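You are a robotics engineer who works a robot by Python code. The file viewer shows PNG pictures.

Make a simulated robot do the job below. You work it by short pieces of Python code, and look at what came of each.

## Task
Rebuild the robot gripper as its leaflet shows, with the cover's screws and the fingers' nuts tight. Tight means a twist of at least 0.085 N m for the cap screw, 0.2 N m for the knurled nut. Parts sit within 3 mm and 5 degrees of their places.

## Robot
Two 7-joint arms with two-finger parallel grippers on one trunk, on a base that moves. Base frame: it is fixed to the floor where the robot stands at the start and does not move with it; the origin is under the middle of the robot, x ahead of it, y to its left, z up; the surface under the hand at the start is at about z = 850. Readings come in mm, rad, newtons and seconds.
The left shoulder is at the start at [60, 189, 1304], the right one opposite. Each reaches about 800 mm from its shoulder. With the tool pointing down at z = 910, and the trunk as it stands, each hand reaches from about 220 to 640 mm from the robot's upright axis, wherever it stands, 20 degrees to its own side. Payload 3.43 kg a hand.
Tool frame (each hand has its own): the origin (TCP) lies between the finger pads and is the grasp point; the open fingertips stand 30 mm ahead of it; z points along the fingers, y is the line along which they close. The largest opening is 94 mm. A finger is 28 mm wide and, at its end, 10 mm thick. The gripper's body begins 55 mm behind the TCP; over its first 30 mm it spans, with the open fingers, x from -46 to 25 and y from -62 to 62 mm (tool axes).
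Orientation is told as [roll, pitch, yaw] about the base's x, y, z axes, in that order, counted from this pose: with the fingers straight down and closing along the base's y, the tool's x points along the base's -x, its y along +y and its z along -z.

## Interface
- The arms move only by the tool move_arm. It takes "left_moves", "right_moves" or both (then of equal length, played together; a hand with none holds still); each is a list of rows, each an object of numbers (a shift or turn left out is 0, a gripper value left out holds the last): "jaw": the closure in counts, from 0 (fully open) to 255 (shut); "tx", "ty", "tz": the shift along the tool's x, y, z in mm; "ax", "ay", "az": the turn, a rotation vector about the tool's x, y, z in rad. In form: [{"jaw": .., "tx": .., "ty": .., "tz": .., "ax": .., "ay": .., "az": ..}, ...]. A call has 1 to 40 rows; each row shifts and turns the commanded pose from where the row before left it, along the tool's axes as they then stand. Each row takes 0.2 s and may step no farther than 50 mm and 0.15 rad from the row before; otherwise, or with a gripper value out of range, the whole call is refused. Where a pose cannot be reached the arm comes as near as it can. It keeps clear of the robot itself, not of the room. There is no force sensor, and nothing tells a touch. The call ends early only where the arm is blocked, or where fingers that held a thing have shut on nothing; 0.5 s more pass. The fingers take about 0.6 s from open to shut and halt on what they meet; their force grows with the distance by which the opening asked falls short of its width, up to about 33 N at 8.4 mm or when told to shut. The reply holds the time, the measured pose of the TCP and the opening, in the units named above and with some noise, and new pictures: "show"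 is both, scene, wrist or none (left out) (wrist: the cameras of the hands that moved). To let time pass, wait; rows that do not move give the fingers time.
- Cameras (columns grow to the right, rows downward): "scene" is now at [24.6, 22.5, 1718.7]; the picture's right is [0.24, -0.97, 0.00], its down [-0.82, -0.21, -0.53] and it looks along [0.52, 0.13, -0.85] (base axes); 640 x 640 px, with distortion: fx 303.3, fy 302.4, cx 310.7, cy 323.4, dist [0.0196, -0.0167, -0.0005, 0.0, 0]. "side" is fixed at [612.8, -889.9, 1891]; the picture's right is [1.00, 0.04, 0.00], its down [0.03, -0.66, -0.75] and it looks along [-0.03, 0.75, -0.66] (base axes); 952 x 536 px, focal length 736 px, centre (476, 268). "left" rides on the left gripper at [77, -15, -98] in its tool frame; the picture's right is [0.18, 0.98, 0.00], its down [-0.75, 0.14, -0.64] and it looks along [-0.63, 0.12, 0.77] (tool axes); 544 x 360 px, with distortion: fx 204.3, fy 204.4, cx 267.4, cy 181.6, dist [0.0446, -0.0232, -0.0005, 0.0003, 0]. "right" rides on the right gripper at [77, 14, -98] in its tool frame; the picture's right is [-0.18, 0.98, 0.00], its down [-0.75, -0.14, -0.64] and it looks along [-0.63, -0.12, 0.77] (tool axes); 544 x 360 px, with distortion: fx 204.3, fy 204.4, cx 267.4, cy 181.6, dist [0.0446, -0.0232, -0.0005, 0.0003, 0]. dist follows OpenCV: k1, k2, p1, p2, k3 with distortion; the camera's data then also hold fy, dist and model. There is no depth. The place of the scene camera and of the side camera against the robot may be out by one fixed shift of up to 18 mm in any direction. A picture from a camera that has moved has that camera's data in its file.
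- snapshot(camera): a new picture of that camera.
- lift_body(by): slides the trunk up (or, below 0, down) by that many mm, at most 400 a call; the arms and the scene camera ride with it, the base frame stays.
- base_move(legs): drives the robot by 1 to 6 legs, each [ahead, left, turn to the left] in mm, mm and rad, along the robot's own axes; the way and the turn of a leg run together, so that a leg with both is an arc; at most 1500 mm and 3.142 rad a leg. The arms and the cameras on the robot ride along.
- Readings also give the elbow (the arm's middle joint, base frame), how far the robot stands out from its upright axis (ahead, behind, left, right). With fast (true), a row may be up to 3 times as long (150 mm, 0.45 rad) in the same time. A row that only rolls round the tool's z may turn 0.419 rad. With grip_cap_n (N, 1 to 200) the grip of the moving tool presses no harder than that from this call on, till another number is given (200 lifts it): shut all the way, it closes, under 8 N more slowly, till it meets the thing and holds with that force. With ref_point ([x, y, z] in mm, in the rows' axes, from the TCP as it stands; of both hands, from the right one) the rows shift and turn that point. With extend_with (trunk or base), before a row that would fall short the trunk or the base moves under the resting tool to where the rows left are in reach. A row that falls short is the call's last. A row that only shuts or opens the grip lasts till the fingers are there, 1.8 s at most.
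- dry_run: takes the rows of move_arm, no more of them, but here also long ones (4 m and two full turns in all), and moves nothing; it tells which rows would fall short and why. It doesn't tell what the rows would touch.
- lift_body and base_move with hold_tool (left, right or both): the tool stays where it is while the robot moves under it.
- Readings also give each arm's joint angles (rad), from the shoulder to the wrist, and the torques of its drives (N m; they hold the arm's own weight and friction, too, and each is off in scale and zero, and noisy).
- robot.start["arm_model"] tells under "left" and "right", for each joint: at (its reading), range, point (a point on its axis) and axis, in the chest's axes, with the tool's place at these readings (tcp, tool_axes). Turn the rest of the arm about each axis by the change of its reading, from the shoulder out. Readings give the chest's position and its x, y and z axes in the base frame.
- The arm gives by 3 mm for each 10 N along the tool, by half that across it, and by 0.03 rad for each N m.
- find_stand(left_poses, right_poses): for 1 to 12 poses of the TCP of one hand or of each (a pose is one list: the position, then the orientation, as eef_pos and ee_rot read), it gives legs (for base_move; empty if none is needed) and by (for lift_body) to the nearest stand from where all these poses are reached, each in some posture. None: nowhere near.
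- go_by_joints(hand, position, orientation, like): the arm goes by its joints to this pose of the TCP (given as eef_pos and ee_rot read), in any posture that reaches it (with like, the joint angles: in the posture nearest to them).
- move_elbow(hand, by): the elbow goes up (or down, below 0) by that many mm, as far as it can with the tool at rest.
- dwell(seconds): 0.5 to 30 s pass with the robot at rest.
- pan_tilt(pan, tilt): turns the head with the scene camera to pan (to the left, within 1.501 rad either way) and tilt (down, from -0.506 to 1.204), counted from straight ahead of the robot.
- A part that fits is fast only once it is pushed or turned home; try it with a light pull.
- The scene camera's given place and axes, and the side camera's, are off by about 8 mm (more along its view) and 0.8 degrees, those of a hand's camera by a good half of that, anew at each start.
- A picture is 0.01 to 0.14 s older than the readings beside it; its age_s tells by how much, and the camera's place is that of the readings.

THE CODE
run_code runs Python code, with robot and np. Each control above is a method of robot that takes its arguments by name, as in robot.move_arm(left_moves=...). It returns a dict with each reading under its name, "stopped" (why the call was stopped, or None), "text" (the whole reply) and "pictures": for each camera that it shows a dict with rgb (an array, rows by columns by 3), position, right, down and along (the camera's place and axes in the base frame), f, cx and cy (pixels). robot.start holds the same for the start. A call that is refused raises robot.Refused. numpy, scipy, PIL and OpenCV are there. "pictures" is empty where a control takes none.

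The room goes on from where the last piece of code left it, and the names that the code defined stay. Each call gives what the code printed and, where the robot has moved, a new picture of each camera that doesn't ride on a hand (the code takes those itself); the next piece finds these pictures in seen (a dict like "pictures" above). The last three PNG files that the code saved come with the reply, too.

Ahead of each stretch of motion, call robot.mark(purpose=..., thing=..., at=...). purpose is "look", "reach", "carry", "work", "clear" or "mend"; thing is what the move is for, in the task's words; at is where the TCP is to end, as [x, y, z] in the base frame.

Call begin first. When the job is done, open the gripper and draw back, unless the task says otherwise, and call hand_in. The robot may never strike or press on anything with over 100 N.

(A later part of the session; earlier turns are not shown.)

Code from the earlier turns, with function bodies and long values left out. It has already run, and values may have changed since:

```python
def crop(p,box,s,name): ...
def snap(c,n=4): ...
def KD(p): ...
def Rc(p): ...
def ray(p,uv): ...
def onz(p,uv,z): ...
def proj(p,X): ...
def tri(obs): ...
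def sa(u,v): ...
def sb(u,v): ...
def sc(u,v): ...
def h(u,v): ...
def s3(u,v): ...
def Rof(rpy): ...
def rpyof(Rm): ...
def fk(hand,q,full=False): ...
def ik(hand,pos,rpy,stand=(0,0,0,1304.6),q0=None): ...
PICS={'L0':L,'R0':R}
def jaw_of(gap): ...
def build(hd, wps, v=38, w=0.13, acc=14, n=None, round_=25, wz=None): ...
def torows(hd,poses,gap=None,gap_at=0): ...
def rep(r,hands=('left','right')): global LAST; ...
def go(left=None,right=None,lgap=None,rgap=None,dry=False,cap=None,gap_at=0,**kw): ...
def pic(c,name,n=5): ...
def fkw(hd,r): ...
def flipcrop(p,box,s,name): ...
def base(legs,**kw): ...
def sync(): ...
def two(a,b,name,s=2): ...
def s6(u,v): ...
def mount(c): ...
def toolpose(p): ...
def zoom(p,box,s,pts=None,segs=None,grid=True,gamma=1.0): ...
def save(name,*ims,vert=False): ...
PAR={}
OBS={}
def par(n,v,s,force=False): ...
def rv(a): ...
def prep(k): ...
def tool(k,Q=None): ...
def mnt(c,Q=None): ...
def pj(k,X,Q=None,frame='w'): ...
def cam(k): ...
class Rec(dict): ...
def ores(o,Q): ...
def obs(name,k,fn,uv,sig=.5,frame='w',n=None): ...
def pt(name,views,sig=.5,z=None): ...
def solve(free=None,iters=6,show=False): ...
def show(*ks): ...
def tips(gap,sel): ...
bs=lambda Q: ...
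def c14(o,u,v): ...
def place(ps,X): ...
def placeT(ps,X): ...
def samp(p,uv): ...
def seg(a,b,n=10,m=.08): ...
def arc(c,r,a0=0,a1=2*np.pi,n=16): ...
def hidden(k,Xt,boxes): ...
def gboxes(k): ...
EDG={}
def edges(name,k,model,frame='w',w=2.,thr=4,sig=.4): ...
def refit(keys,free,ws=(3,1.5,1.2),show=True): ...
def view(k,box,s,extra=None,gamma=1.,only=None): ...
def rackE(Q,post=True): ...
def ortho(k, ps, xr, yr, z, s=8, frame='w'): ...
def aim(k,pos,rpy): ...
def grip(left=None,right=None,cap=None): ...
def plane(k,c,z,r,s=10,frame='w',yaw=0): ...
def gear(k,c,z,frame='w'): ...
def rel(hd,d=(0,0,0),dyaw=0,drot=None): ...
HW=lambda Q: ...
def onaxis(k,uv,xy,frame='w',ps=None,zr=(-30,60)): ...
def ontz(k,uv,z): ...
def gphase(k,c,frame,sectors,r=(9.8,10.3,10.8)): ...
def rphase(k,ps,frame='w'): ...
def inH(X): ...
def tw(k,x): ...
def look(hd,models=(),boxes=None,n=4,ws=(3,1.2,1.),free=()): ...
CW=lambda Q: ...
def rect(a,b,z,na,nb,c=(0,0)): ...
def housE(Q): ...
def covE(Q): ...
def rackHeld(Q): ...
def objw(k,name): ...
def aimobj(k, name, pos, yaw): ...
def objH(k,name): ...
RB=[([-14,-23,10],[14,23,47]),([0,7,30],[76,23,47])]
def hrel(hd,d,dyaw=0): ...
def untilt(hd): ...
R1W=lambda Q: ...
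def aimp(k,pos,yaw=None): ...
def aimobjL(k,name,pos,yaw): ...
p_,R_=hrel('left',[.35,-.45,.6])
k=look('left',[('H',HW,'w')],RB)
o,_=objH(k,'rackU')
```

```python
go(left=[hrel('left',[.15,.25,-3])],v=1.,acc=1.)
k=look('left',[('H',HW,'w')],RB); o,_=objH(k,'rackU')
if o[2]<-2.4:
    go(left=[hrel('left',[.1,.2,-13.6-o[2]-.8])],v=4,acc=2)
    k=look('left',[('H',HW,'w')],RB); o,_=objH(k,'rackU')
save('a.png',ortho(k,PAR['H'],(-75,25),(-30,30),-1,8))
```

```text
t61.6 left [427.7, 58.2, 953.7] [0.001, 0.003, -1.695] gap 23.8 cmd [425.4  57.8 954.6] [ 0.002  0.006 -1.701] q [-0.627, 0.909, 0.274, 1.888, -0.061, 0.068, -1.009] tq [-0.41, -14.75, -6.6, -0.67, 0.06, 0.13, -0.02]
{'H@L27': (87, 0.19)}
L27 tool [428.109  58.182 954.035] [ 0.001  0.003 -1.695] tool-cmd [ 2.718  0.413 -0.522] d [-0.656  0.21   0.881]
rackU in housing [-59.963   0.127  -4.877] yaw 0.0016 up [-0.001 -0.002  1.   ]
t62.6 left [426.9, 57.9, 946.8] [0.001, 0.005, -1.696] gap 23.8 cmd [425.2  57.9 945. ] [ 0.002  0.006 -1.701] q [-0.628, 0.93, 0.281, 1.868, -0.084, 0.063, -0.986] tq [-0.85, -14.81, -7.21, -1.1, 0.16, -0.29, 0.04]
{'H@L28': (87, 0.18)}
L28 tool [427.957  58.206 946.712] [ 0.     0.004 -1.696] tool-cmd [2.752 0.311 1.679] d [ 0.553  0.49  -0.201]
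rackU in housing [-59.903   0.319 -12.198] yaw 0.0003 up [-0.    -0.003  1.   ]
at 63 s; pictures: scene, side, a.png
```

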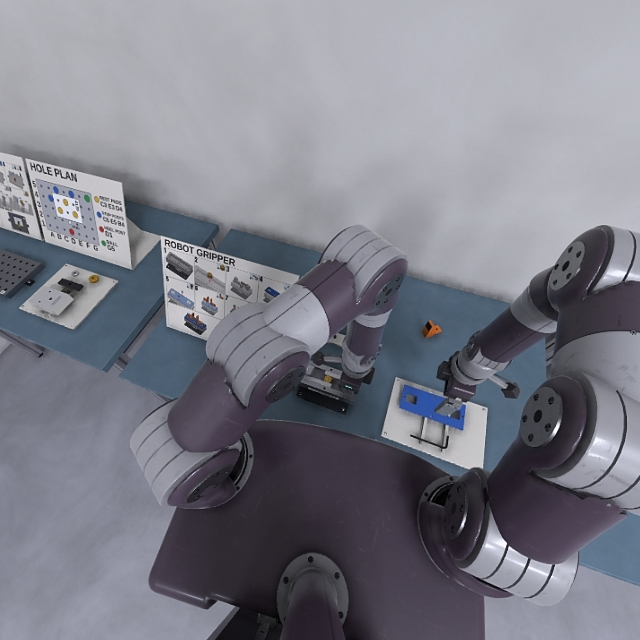

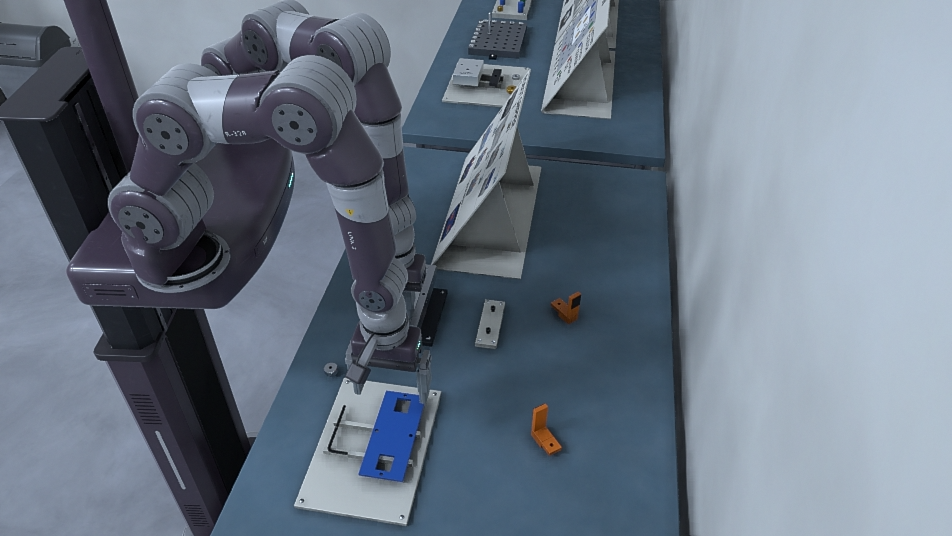

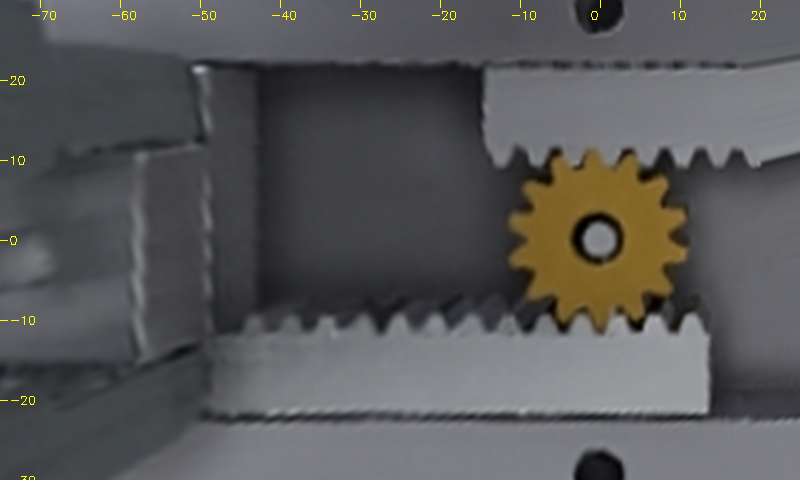

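```python
go(left=[hrel('left',[0,-.2,-1.9])],v=1.,acc=1.)
k=look('left',[('H',HW,'w')],RB); o,_=objH(k,'rackU')
robot.mark(purpose='clear',thing='second rack',at=[450,340,1120])
grip(left=44)
Cp=PAR['C']
go(left=[rel('left',[0,0,65]),([435,190,1060],[0,0,-1.3])])
kA=look('left',[('H',HW,'w')])
robot.mark(purpose='reach',thing='cover',at=[Cp[0],Cp[1],898])
go(left=[([460,350,1130],[0,0,-.9])],right=[([Cp[0]-2,Cp[1],915],[0,0,Cp[3]])])
kr=look('right',[('C',CW,'w')],free=['C']); show('C')
save('a.png',zoom(PICS[kA],(200,60,400,230),4))
save('b.png',zoom(PICS[kr],(130,0,400,215),5))
```

```text
t63.3 left [427.0, 57.9, 946.3] [0.001, 0.003, -1.696] gap 23.8 cmd [425.4  57.9 943.1] [ 0.002  0.006 -1.701] q [-0.627, 0.935, 0.276, 1.868, -0.056, 0.063, -1.016] tq [-1.25, -10.46, -5.17, -0.45, 0.08, -0.37, 0.06]
{'H@L29': (87, 0.22)}
L29 tool [428.016  58.157 946.225] [ 0.001  0.003 -1.697] tool-cmd [2.613 0.288 3.092] d [ 0.256  0.539 -0.176]
rackU in housing [-60.013   0.225 -12.687] yaw -0.0002 up [-0.001 -0.002  1.   ]
t63.9 left [427.7, 57.5, 945.2] [0.001, 0.003, -1.696] gap 43.8 cmd [425.4  57.9 943.1] [ 0.002  0.006 -1.701] q [-0.628, 0.939, 0.278, 1.862, -0.063, 0.061, -1.007] tq [-1.03, -11.96, -6.03, -0.71, 0.18, -0.11, -0.06]
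t66.0 left [436.0, 190.3, 1057.3] [0.0, 0.001, -1.292] gap 43.7 cmd [ 435.  190. 1060.] [ 0.   0.  -1.3] q [-0.229, 0.529, 0.267, 2.203, 0.012, 0.141, -1.08] tq [0.15, -10.24, -5.72, -1.05, 0.12, 0.12, -0.07]
{'H@L30': (152, 0.17)}
L30 tool [ 436.008  190.293 1057.456] [ 0.    -0.001 -1.293] tool-cmd [ 1.008  0.293 -2.544] d [-0.812  0.281  0.786]
t68.5 left [460.5, 351.0, 1128.4] [-0.003, 0.0, -0.895] gap 43.7 cmd [ 460.  350. 1130.] [ 0.   0.  -0.9] q [0.297, 0.438, 0.084, 2.187, 0.009, 0.435, -1.201] tq [-0.23, -10.48, -6.02, -2.06, 0.01, 0.07, -0.03]
t68.5 right [442.3, -177.4, 915.6] [0.0, -0.002, 1.444] gap 94.0 cmd [ 438.8 -176.1  915. ] [0.   0.   1.44] q [0.195, 0.614, 0.991, 1.491, 0.042, 0.044, -1.679] tq [-1.04, -11.31, -6.22, -0.97, -0.13, -0.09, -0.14]
{'C@R17': (142, 0.19)}
R17 tool [ 442.668 -177.721  915.853] [ 0.001 -0.003  1.445] tool-cmd [ 3.865 -1.597  0.853] d [ 0.542 -0.012 -0.742]
C [ 440.793 -176.139  871.921    1.44 ] sd [0.058 0.095 0.182 0.001]
at 69 s; pictures: scene, side, a.png, b.png
```

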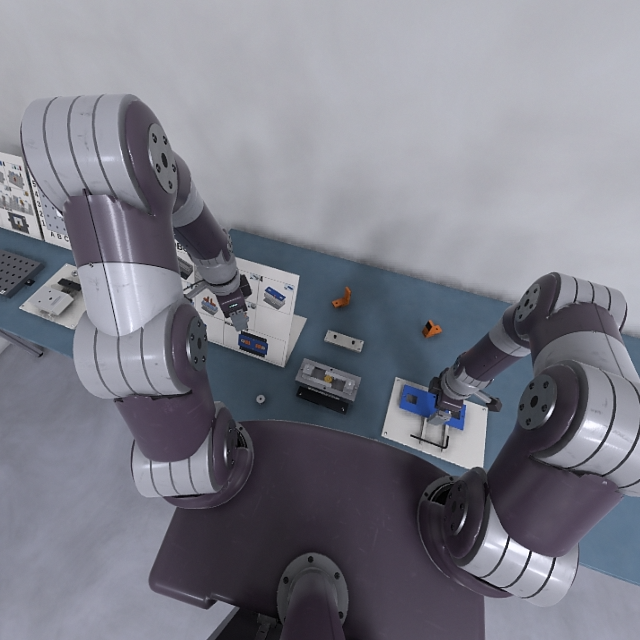

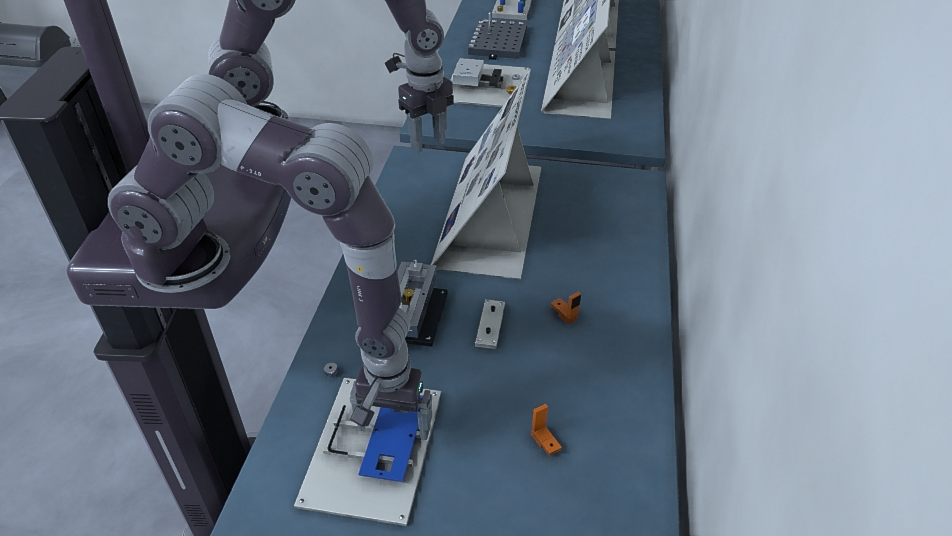

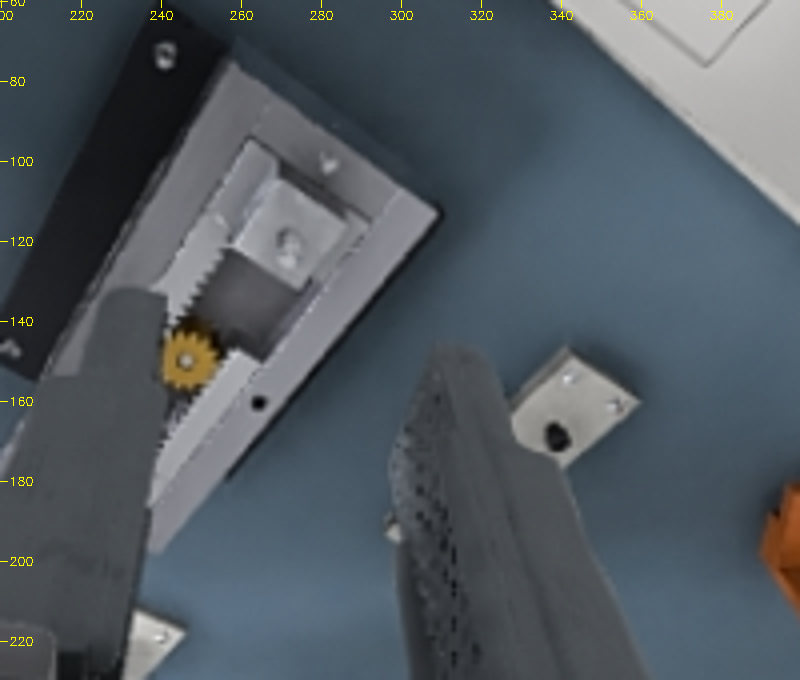

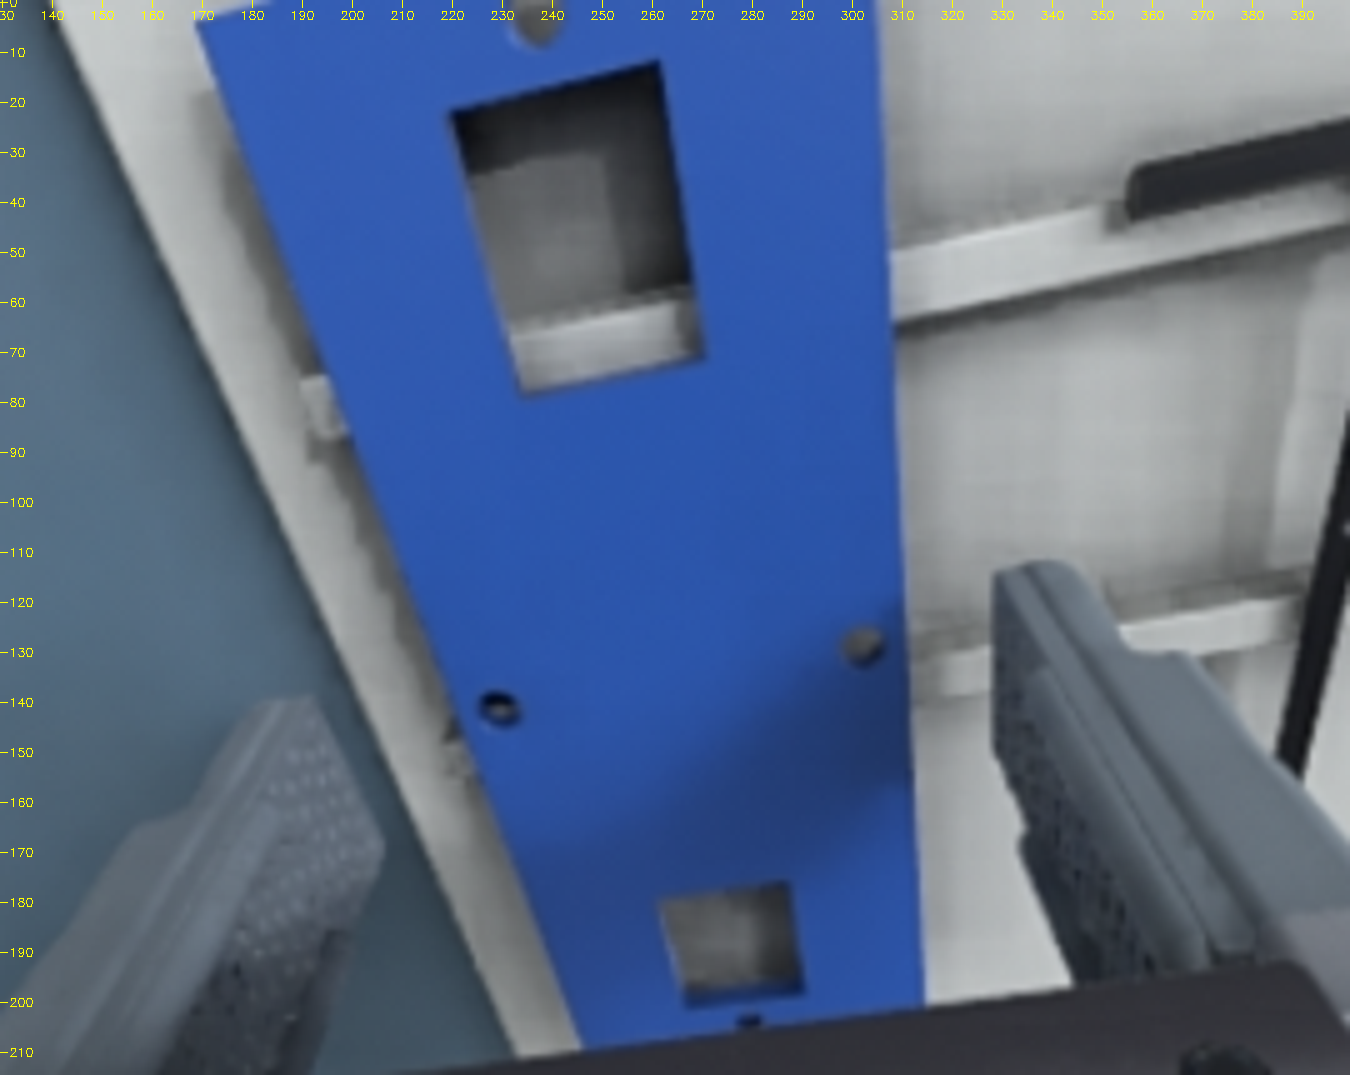

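```python
refit(['C@R16','C@R17'],None,ws=(1.2,))
show('m_left','m_right','hs','H','C','cv','d_R16','d_R17','rack1w','rack2w','tip')
print(tool(kr)[0]-PAR['C'][:3])
print('thickness',onaxis(kr,(278.3,196.2),(PAR['cv'][2]+PAR['cv'][3],0),ps=PAR['C']))
print('rail top',tri([(cam('R16'),(211.2,42.4)),(cam('R17'),(189.3,75.4))]))
X=[onz(cam(kr),[(229.3,141),(302,128.6)],z) for z in (870,871,872)]; print([np.linalg.norm(x[0]-x[1]) for x in X])
s=pic('side','SD1')
save('a.png',zoom(PICS[kr],(210,115,325,212),9),zoom(s,(370,250,450,350),8))
```

```text
{'C@R16': (184, 0.13), 'C@R17': (145, 0.14)}
m_left [ 0.4288 -1.9946  4.1608  0.0088  0.0026 -0.001 ] sd [0.207 0.151 0.357 0.001 0.001 0.001]
m_right [-3.6701  3.7171 -4.3294 -0.     -0.0034  0.0031] sd [0.214 0.164 0.376 0.001 0.001 0.001]
hs [85.043 35.987 72.54  22.103 29.064  3.102] sd [0.137 0.061 0.12  0.04  0.055 0.016]
H [435.991 119.087 913.304   1.441] sd [0.139 0.139 0.423 0.001]
C [ 440.618 -176.214  872.426    1.44 ] sd [0.355 0.399 0.739 0.001]
cv [84.58  35.762 57.823 14.796 12.41  28.822  3.153 78.722  2.561] sd [0.24  0.102 0.164 0.084 0.069 0.152 0.092 0.325 0.199]
d_R16 [-0.176  -0.0923  0.0072 -0.0002  0.      0.0003] sd [0.379 0.464 0.496 0.001 0.001 0.001]
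d_R17 [ 0.4143  0.273  -0.5318  0.0001  0.     -0.0002] sd [0.36  0.465 0.479 0.001 0.001 0.001]
rack1w [344.056 458.71  849.251   1.645] sd [0.375 0.404 0.434 0.002]
rack2w [845.761 594.107 849.686  -0.274] sd [0.404 0.384 0.454 0.002]
tip [13.64  30.099  0.752] sd [0.123 0.269 0.12 ]
[ 1.923 -1.222 43.636]
thickness (np.float64(-5.45), np.float64(0.02))
rail top (array([ 475.105, -230.814,  867.749]), [array([-0., -0.]), array([0., 0.])])
[np.float64(58.756009623818166), np.float64(58.35961356942171), np.float64(57.96321751502514)]
at 69 s; pictures: a.png
```

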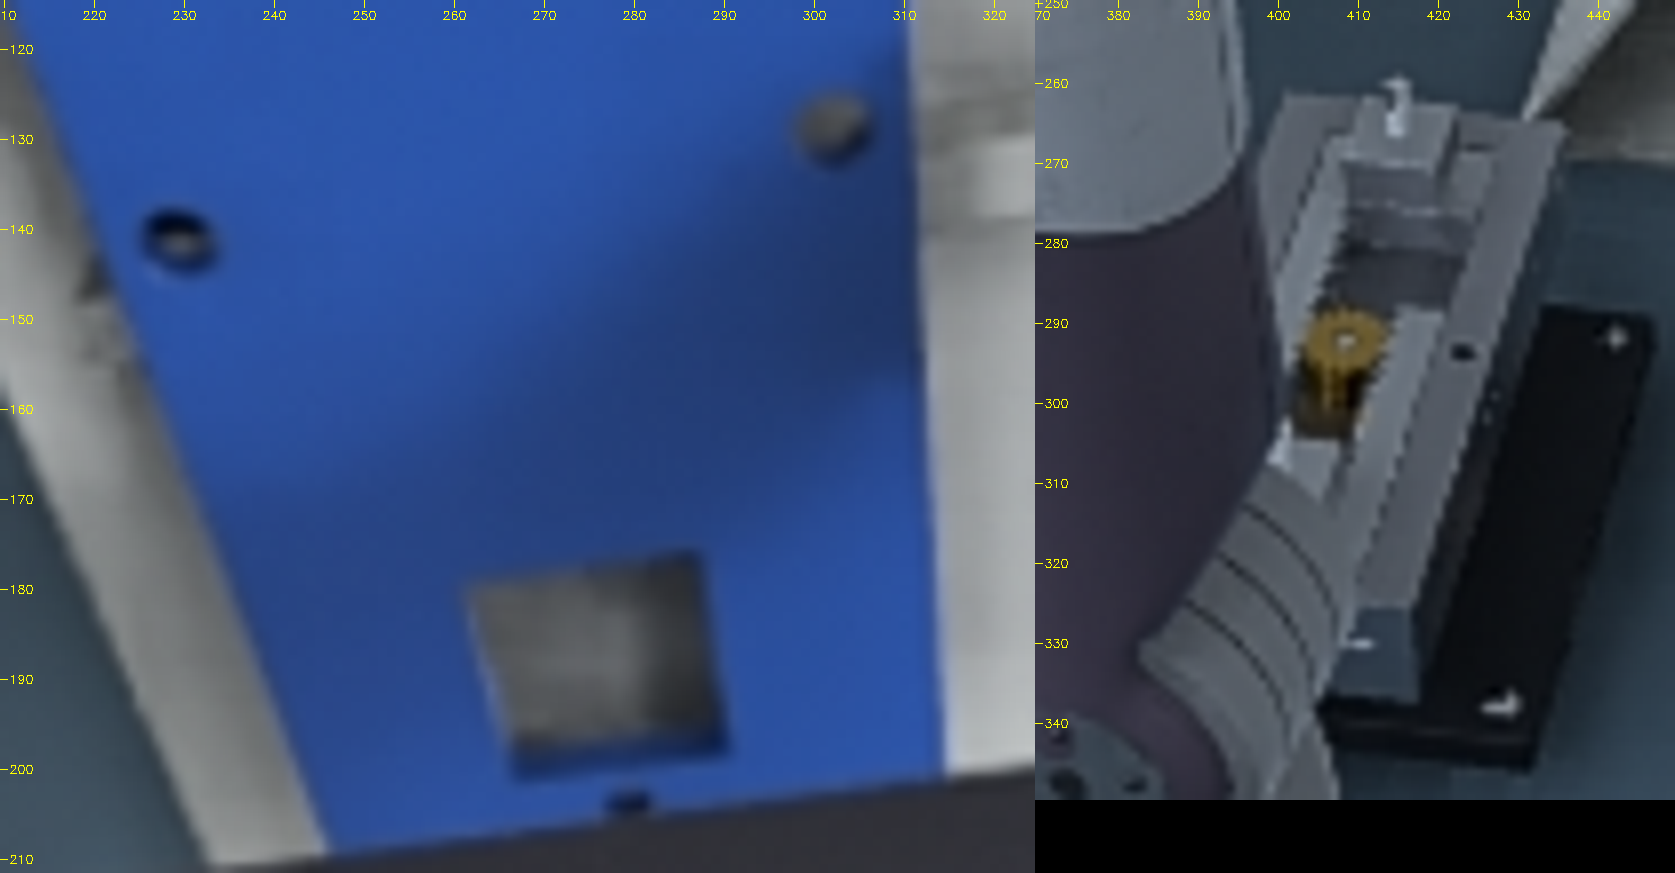

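```python
Cp=PAR['C']
go(right=[aimp(kr,[Cp[0],Cp[1],898.0],Cp[3])],v=6,acc=3,rgap=84)
kr=look('right',[('C',CW,'w')]); o=tool(kr)[0]-Cp[:3]; print(o)
```

```text
t70.3 right [440.0, -175.1, 897.6] [0.002, -0.001, 1.447] gap 83.7 cmd [ 436.9 -174.9  896.9] [0.    0.    1.436] q [0.19, 0.6, 1.134, 1.339, 0.031, 0.068, -1.669] tq [-0.1, -10.55, -5.81, -1.25, -0.01, -0.14, -0.12]
{'C@R18': (128, 0.11)}
R18 tool [ 440.449 -175.139  898.076] [ 0.001 -0.002  1.447] tool-cmd [ 3.569 -0.236  1.139] d [ 0.051 -0.232 -0.088]
[-0.168  1.075 25.649]
at 70 s; pictures: scene, side
```

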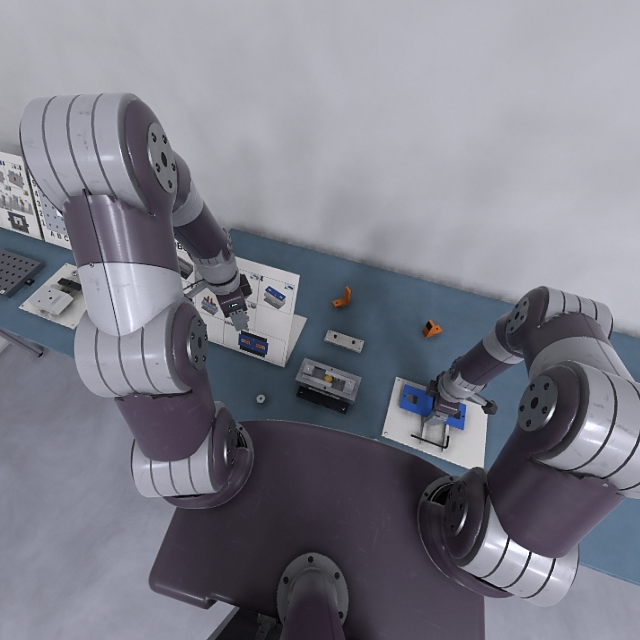

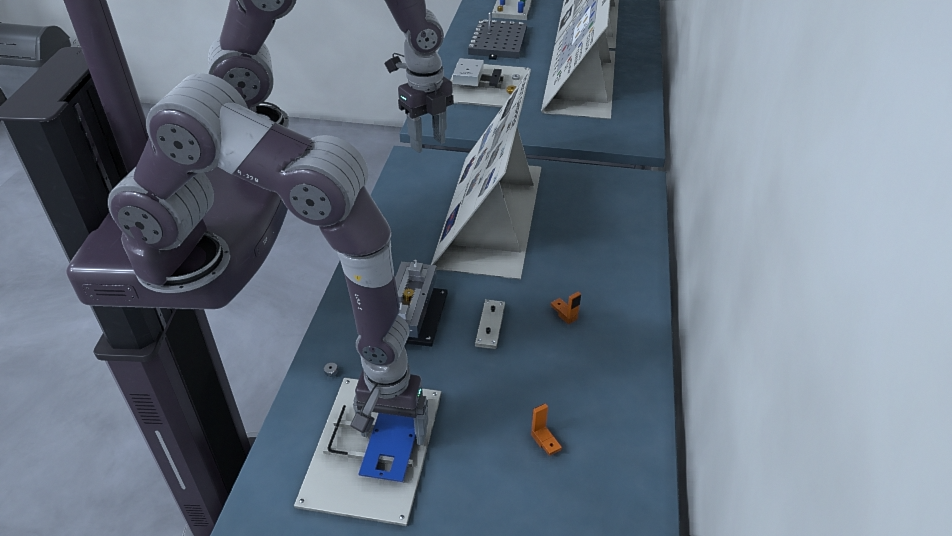

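```python
grip(right=0,cap=30)
k0=look('right')
robot.mark(purpose='carry',thing='cover',at=[436,119,944])
par('covT',[-1,0,-25.8,0,0,0],[3,3,1,.02,.02,.02]); CT=lambda Q:placeT(Q['covT'],covE(Q))
edges('covT',k0,CT,frame='t',sig=.5); refit(['covT@'+k0],['covT']); show('covT'); OBS.pop('covT@'+k0)
go(right=[rel('right',[0,0,25]),rel('right',[0,40,85])],acc=7,v=25)
k=look('right',[('covT',CT,'t')],free=['covT']); show('covT')
save('a.png',view(k,(130,0,400,215),4))
```

```text
t71.3 right [440.2, -175.2, 898.0] [0.001, -0.001, 1.442] gap 71.8 cmd [ 436.9 -174.9  896.9] [0.    0.    1.436] q [0.19, 0.597, 1.136, 1.34, 0.04, 0.068, -1.672] tq [-0.96, -10.36, -5.26, -1.03, -0.17, -0.3, -0.11]
R19 tool [ 440.383 -175.174  898.608] [ 0.001 -0.001  1.444] tool-cmd [ 3.502 -0.272  1.671] d [0. 0. 0.]
{'covT@R19': (119, 0.11)}
covT [ -1.0407  -0.174  -25.978   -0.0042   0.0006   0.0044] sd [0.055 0.062 0.144 0.001 0.006 0.003]
t73.1 right [440.8, -134.2, 982.2] [0.002, -0.001, 1.442] gap 71.8 cmd [ 436.9 -134.9  981.9] [0.    0.    1.436] q [0.051, 0.29, 1.091, 1.592, 0.01, 0.169, -1.504] tq [-0.55, -10.44, -7.5, -1.46, -0.05, -0.06, -0.16]
{'covT@R20': (109, 0.17)}
R20 tool [ 440.325 -134.512  982.316] [ 0.001 -0.001  1.444] tool-cmd [3.445 0.391 0.379] d [0. 0. 0.]
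covT [ -1.1207  -0.0901 -25.954   -0.0043  -0.0061   0.0047] sd [0.054 0.072 0.148 0.001 0.006 0.003]
at 73 s; pictures: scene, side, a.png
```

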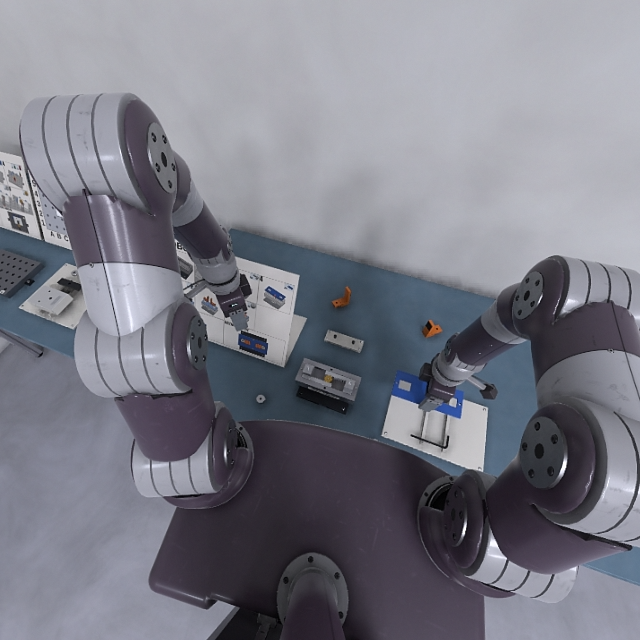

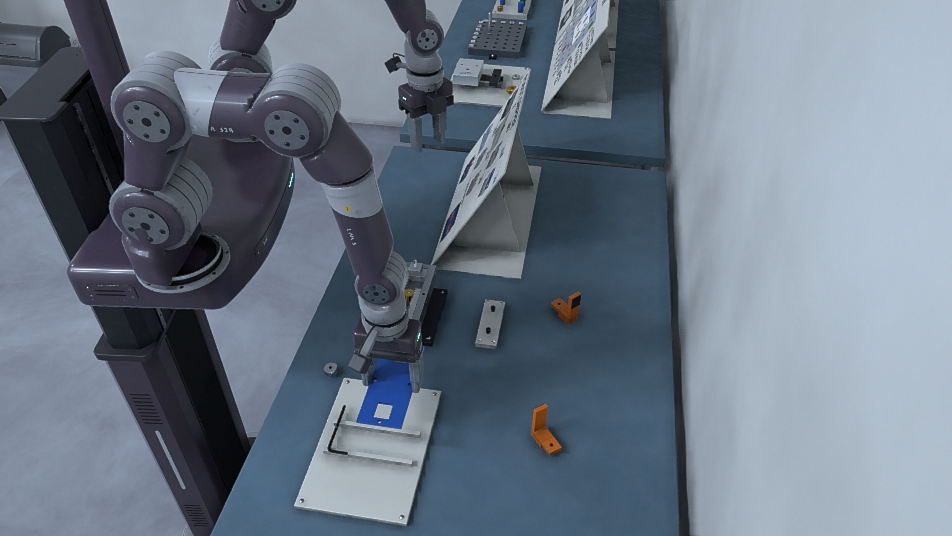

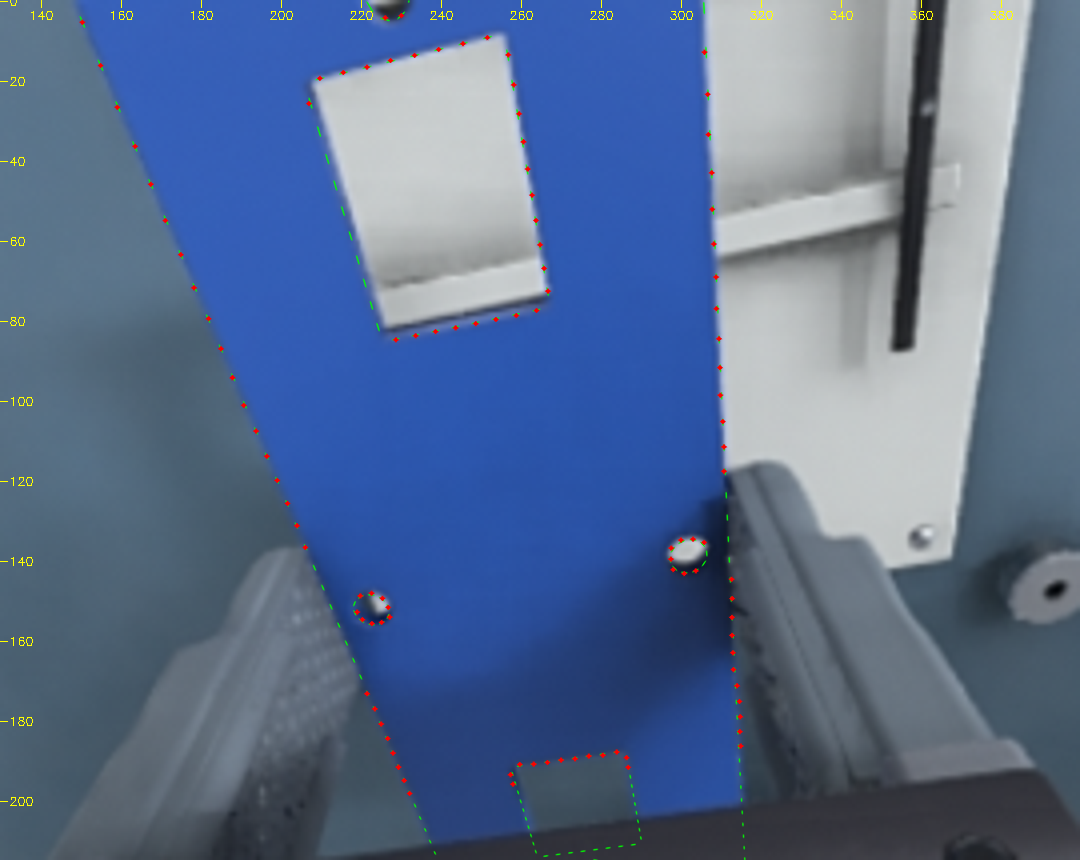

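```python
print('stud top',onaxis('L6',(271.7,180.3),(0,0),'t',PAR['rackT'],(20,70)),onaxis('L3',(275,142.3),(0,0),'w',PAR['rack2w'],(20,70)))
# screw holder as a landmark
X=onz(cam('R7'),[h(484,678-520),h(610,655-520),h(612,702-520),h(493,724-520)],860); d=X[1]-X[0]+X[2]-X[3]
par('SH',[*X.mean(0),np.arctan2(d[1],d[0])],[5,5,5,.05]); par('sh',[np.linalg.norm(d)/4,np.linalg.norm(X[0]-X[3])/2],3)
SHW=lambda Q:place(Q['SH'],rect(*Q['sh'],0,24,10))
ks=('R7','R0','L0','L1','L7','L30')
for kk in ks: edges('SH',kk,SHW,sig=.8,thr=15)
refit(['SH@'+kk for kk in ks],['SH','sh'],ws=(2,1.2,1)); show('SH','sh')
Hc=PAR['H']
a=aimobj(k,'covT',[Hc[0],Hc[1],938],Hc[3])
go(right=[(a[0]+[0,-150,36],a[1]),(a[0]+[0,0,36],a[1]),a],acc=9,v=32,round_=18)
k=look('right',[('SH',SHW,'w')],[([-87,-37,25],[87,37,32])]); objH(k,'covT')
save('a.png',view(k,(0,0,544,230),3))
```

```text
stud top (np.float64(42.95), np.float64(0.03)) (np.float64(43.75), np.float64(0.39))
{'SH@R7': (67, 0.11), 'SH@R0': (54, 0.25), 'SH@L0': (49, 0.1), 'SH@L1': (68, 0.1), 'SH@L7': (26, 0.09), 'SH@L30': (26, 0.1)}
SH [594.449  98.285 860.3     1.441] sd [0.182 0.236 0.357 0.004]
sh [60.195 20.112] sd [0.199 0.141]
t76.5 right [432.8, 117.7, 963.5] [0.001, -0.001, 1.442] gap 71.8 cmd [432.6 119.8 963.6] [0.    0.    1.437] q [-0.7, 0.562, 0.922, 1.325, 0.002, 0.332, -0.744] tq [-1.07, -13.81, -8.15, -2.04, -0.1, 0.04, -0.13]
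{'SH@R21': (68, 0.1)}
R21 tool [432.862 117.645 964.142] [ 0.001 -0.001  1.444] tool-cmd [ 0.245 -2.137  0.566] d [-0.299 -0.414 -0.049]
covT in housing [-2.922  2.845 24.882] yaw -0.0018 up [-0.005  0.004  1.   ]
at 77 s; pictures: scene, side, a.png
```

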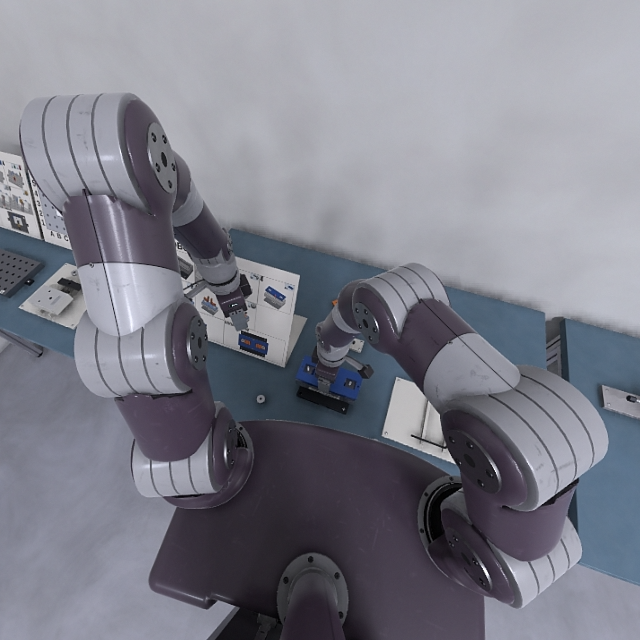

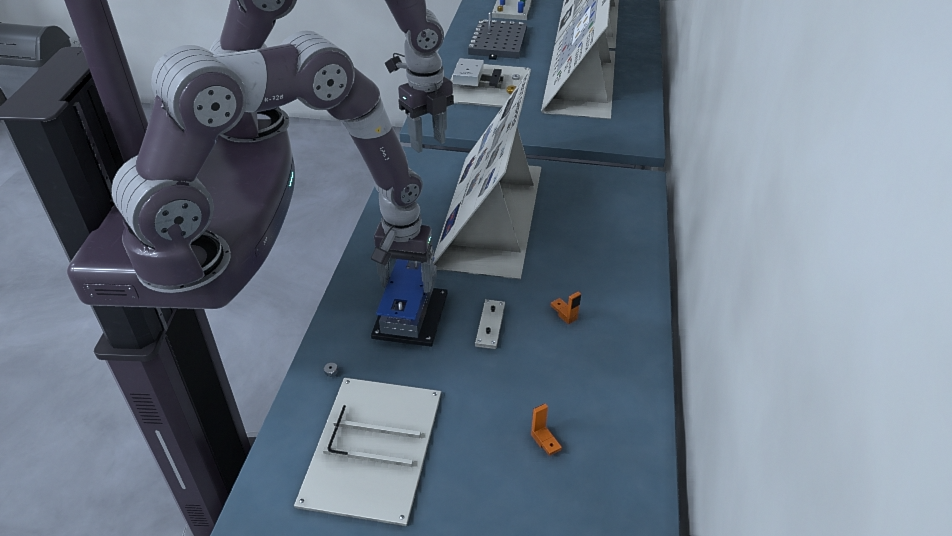

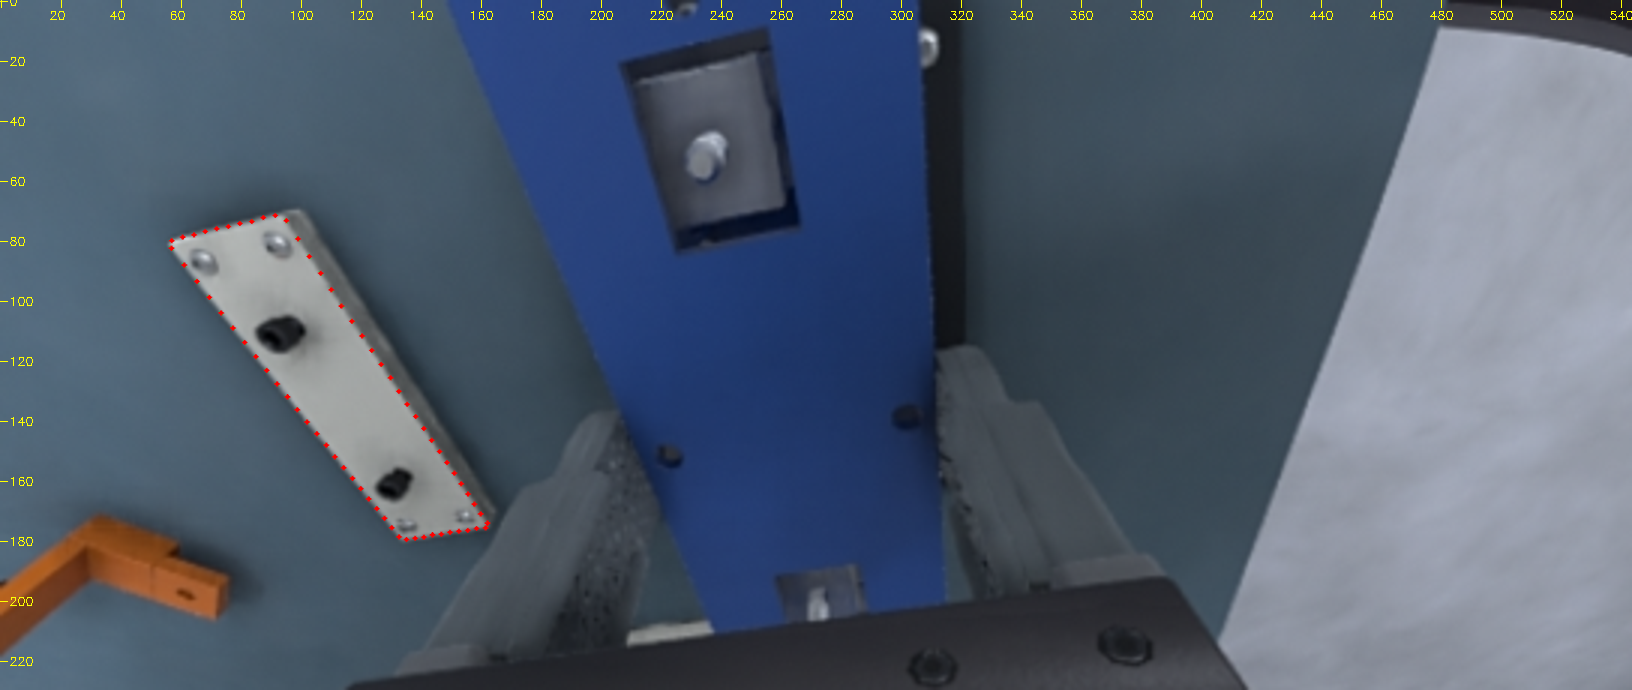

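```python
def onH(k,uv,z): return inH(onz(cam(k),uv,PAR['H'][2]+z))
print('studs',onH(k,[(233.5,54.3)],29.6),'post corners',onH(k,[(251.3,16.7),(261.3,68.2)],13.6),'far stud base',onH(k,[(272.3,197.5)],13.6))
go(right=[aimobj(k,'covT',place(PAR['H'],[-.2,.2,21]),PAR['H'][3])],v=2,acc=1.5)
CB=[([-87,-37,25],[87,37,32])]
k=look('right',[('SH',SHW,'w')],CB); objH(k,'covT')
def postsegs(k):
    return [pj(k,place(PAR['H'],[[s*60+a*12,b*11.9,13.6] for a,b in[(-1,-1),(1,-1),(1,1),(-1,1),(-1,-1)]])) for s in(-1,1)]+[pj(k,place(PAR['H'],arc([-60,0,29.6],2.5,n=24)[:,0]))]
save('a.png',zoom(PICS[k],(195,0,280,95),9,segs=postsegs(k),gamma=.7),zoom(PICS[k],(250,180,300,215),12,segs=postsegs(k),gamma=.7))
```

```text
studs [-60.136   0.486  29.6  ] post corners [[-72.528  11.949  13.6  ]
 [-48.282  12.243  13.6  ]] far stud base [60.756  0.185 13.6  ]
t77.7 right [436.7, 121.1, 959.0] [0.001, 0.0, 1.442] gap 71.8 cmd [435.6 122.1 959.7] [0.    0.    1.438] q [-0.702, 0.588, 0.911, 1.3, 0.002, 0.34, -0.744] tq [-1.41, -13.87, -8.23, -2.24, -0.09, -0.03, -0.13]
{'SH@R22': (68, 0.1)}
R22 tool [436.087 120.865 960.283] [ 0.    -0.001  1.444] tool-cmd [ 0.497 -1.273  0.589] d [-0.246 -0.231  0.484]
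covT in housing [ 0.669  0.049 21.024] yaw -0.0019 up [-0.005  0.005  1.   ]
at 78 s; pictures: scene, side, a.png
```

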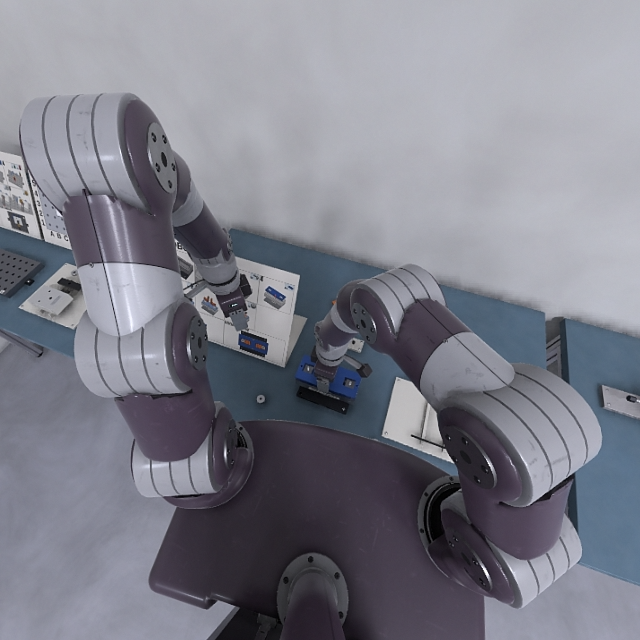

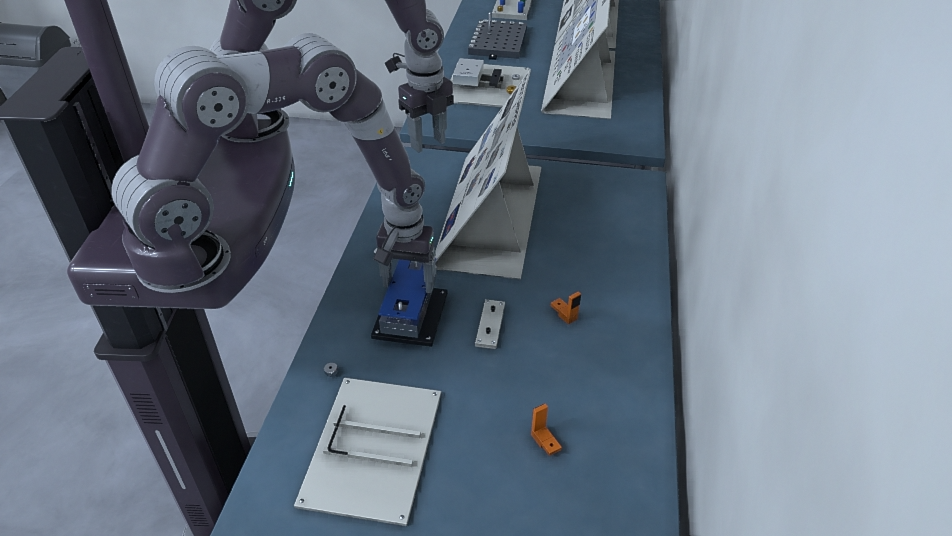

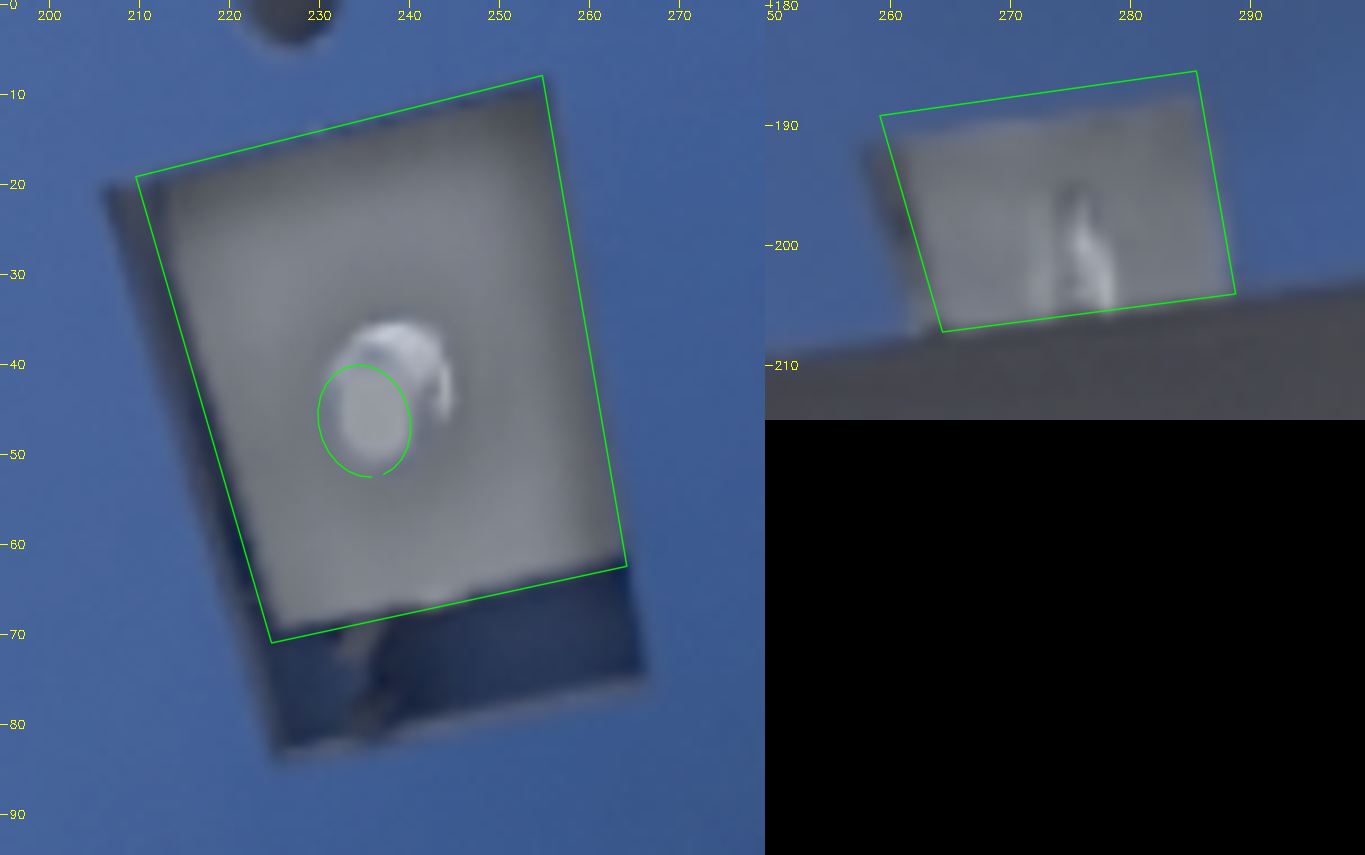

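```python
go(right=[hrel('right',[-.8,.3,-1.3],.002),hrel('right',[-.8,.3,-4.2],.002)],v=1.2,acc=1,round_=.3)
k=look('right',[('SH',SHW,'w')],CB); objH(k,'covT')
save('a.png',zoom(PICS[k],(195,0,280,95),7,segs=postsegs(k),gamma=.7),zoom(PICS[k],(250,180,300,215),10,segs=postsegs(k),gamma=.7))
```

```text
t78.7 right [435.9, 121.2, 955.8] [0.001, 0.0, 1.442] gap 71.8 cmd [435.2 121.4 955.5] [0.   0.   1.44] q [-0.7, 0.593, 0.913, 1.299, 0.002, 0.333, -0.745] tq [-1.07, -13.5, -7.81, -2.46, -0.1, -0.09, -0.15]
{'SH@R23': (66, 0.1)}
R23 tool [435.87  120.122 957.472] [ 0.001 -0.001  1.443] tool-cmd [ 0.681 -1.262  1.977] d [-0.673 -0.816 -0.037]
covT in housing [-0.097  0.198 18.213] yaw -0.0022 up [-0.004  0.005  1.   ]
at 79 s; pictures: scene, side, a.png
```

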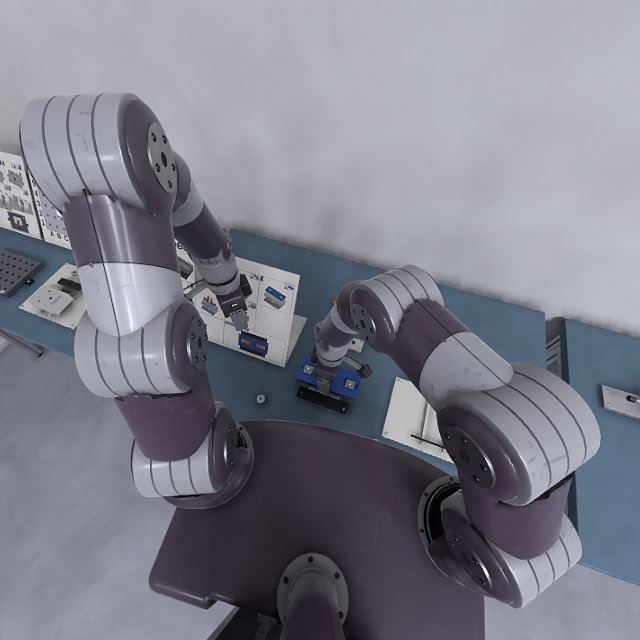

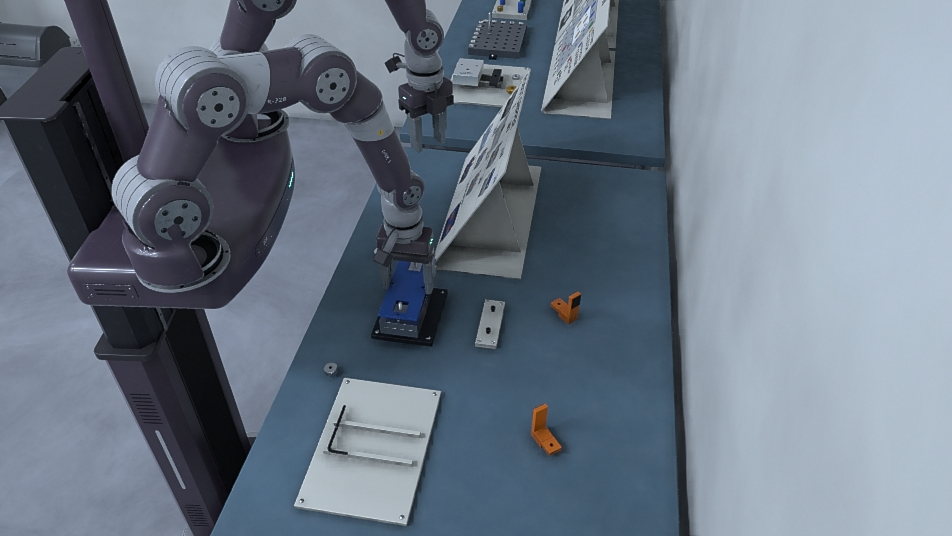

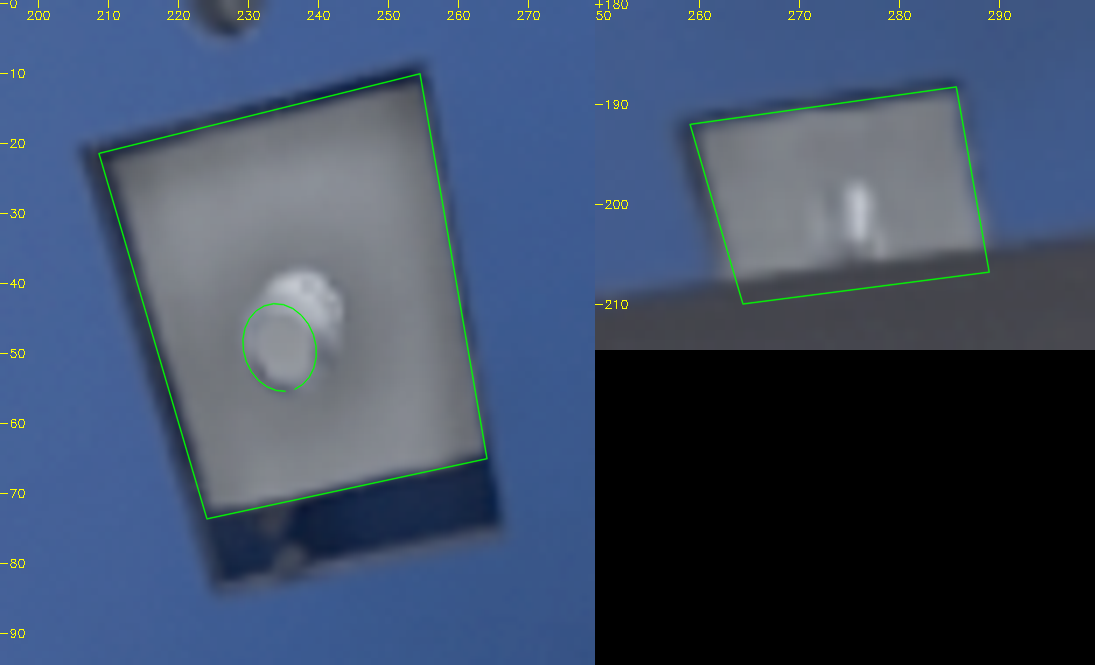

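```python
go(right=[hrel('right',[0,0,-3],.001)],v=1.2,acc=1)
k=look('right',[('SH',SHW,'w')],CB); o,_=objH(k,'covT')
if o[2]<16.2:
    go(right=[hrel('right',[0,0,10.8-o[2]])],v=2,acc=1.5)
    k=look('right',[('SH',SHW,'w')],CB); o,_=objH(k,'covT')
save('a.png',zoom(PICS[k],(195,0,280,95),7,segs=postsegs(k),gamma=.7),zoom(PICS[k],(250,180,300,215),10,segs=postsegs(k),gamma=.7))
```

```text
t79.5 right [435.5, 119.1, 954.0] [0.001, 0.0, 1.442] gap 71.8 cmd [435.2 121.4 952.5] [0.    0.    1.441] q [-0.698, 0.602, 0.915, 1.293, 0.003, 0.33, -0.747] tq [-0.81, -13.96, -8.41, -2.56, -0.09, -0.17, -0.17]
{'SH@R24': (65, 0.1)}
R24 tool [435.829 119.041 954.495] [ 0.    -0.001  1.445] tool-cmd [ 0.64  -2.343  2.001] d [0.063 0.237 0.169]
covT in housing [-1.164  0.069 15.235] yaw -0.0008 up [-0.005  0.004  1.   ]
t80.4 right [436.8, 119.7, 950.5] [0.001, -0.001, 1.442] gap 71.8 cmd [435.2 121.4 948.1] [0.    0.    1.441] q [-0.698, 0.616, 0.915, 1.285, 0.003, 0.325, -0.747] tq [-0.39, -13.47, -7.87, -2.38, -0.12, -0.27, -0.23]
{'SH@R25': (65, 0.09)}
R25 tool [436.278 119.588 950.165] [ 0.001 -0.001  1.443] tool-cmd [ 1.089 -1.796  2.107] d [-0.328  0.153  0.02 ]
covT in housing [-0.563 -0.293 10.906] yaw -0.0024 up [-0.005  0.004  1.   ]
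at 80 s; pictures: scene, side, a.png
```

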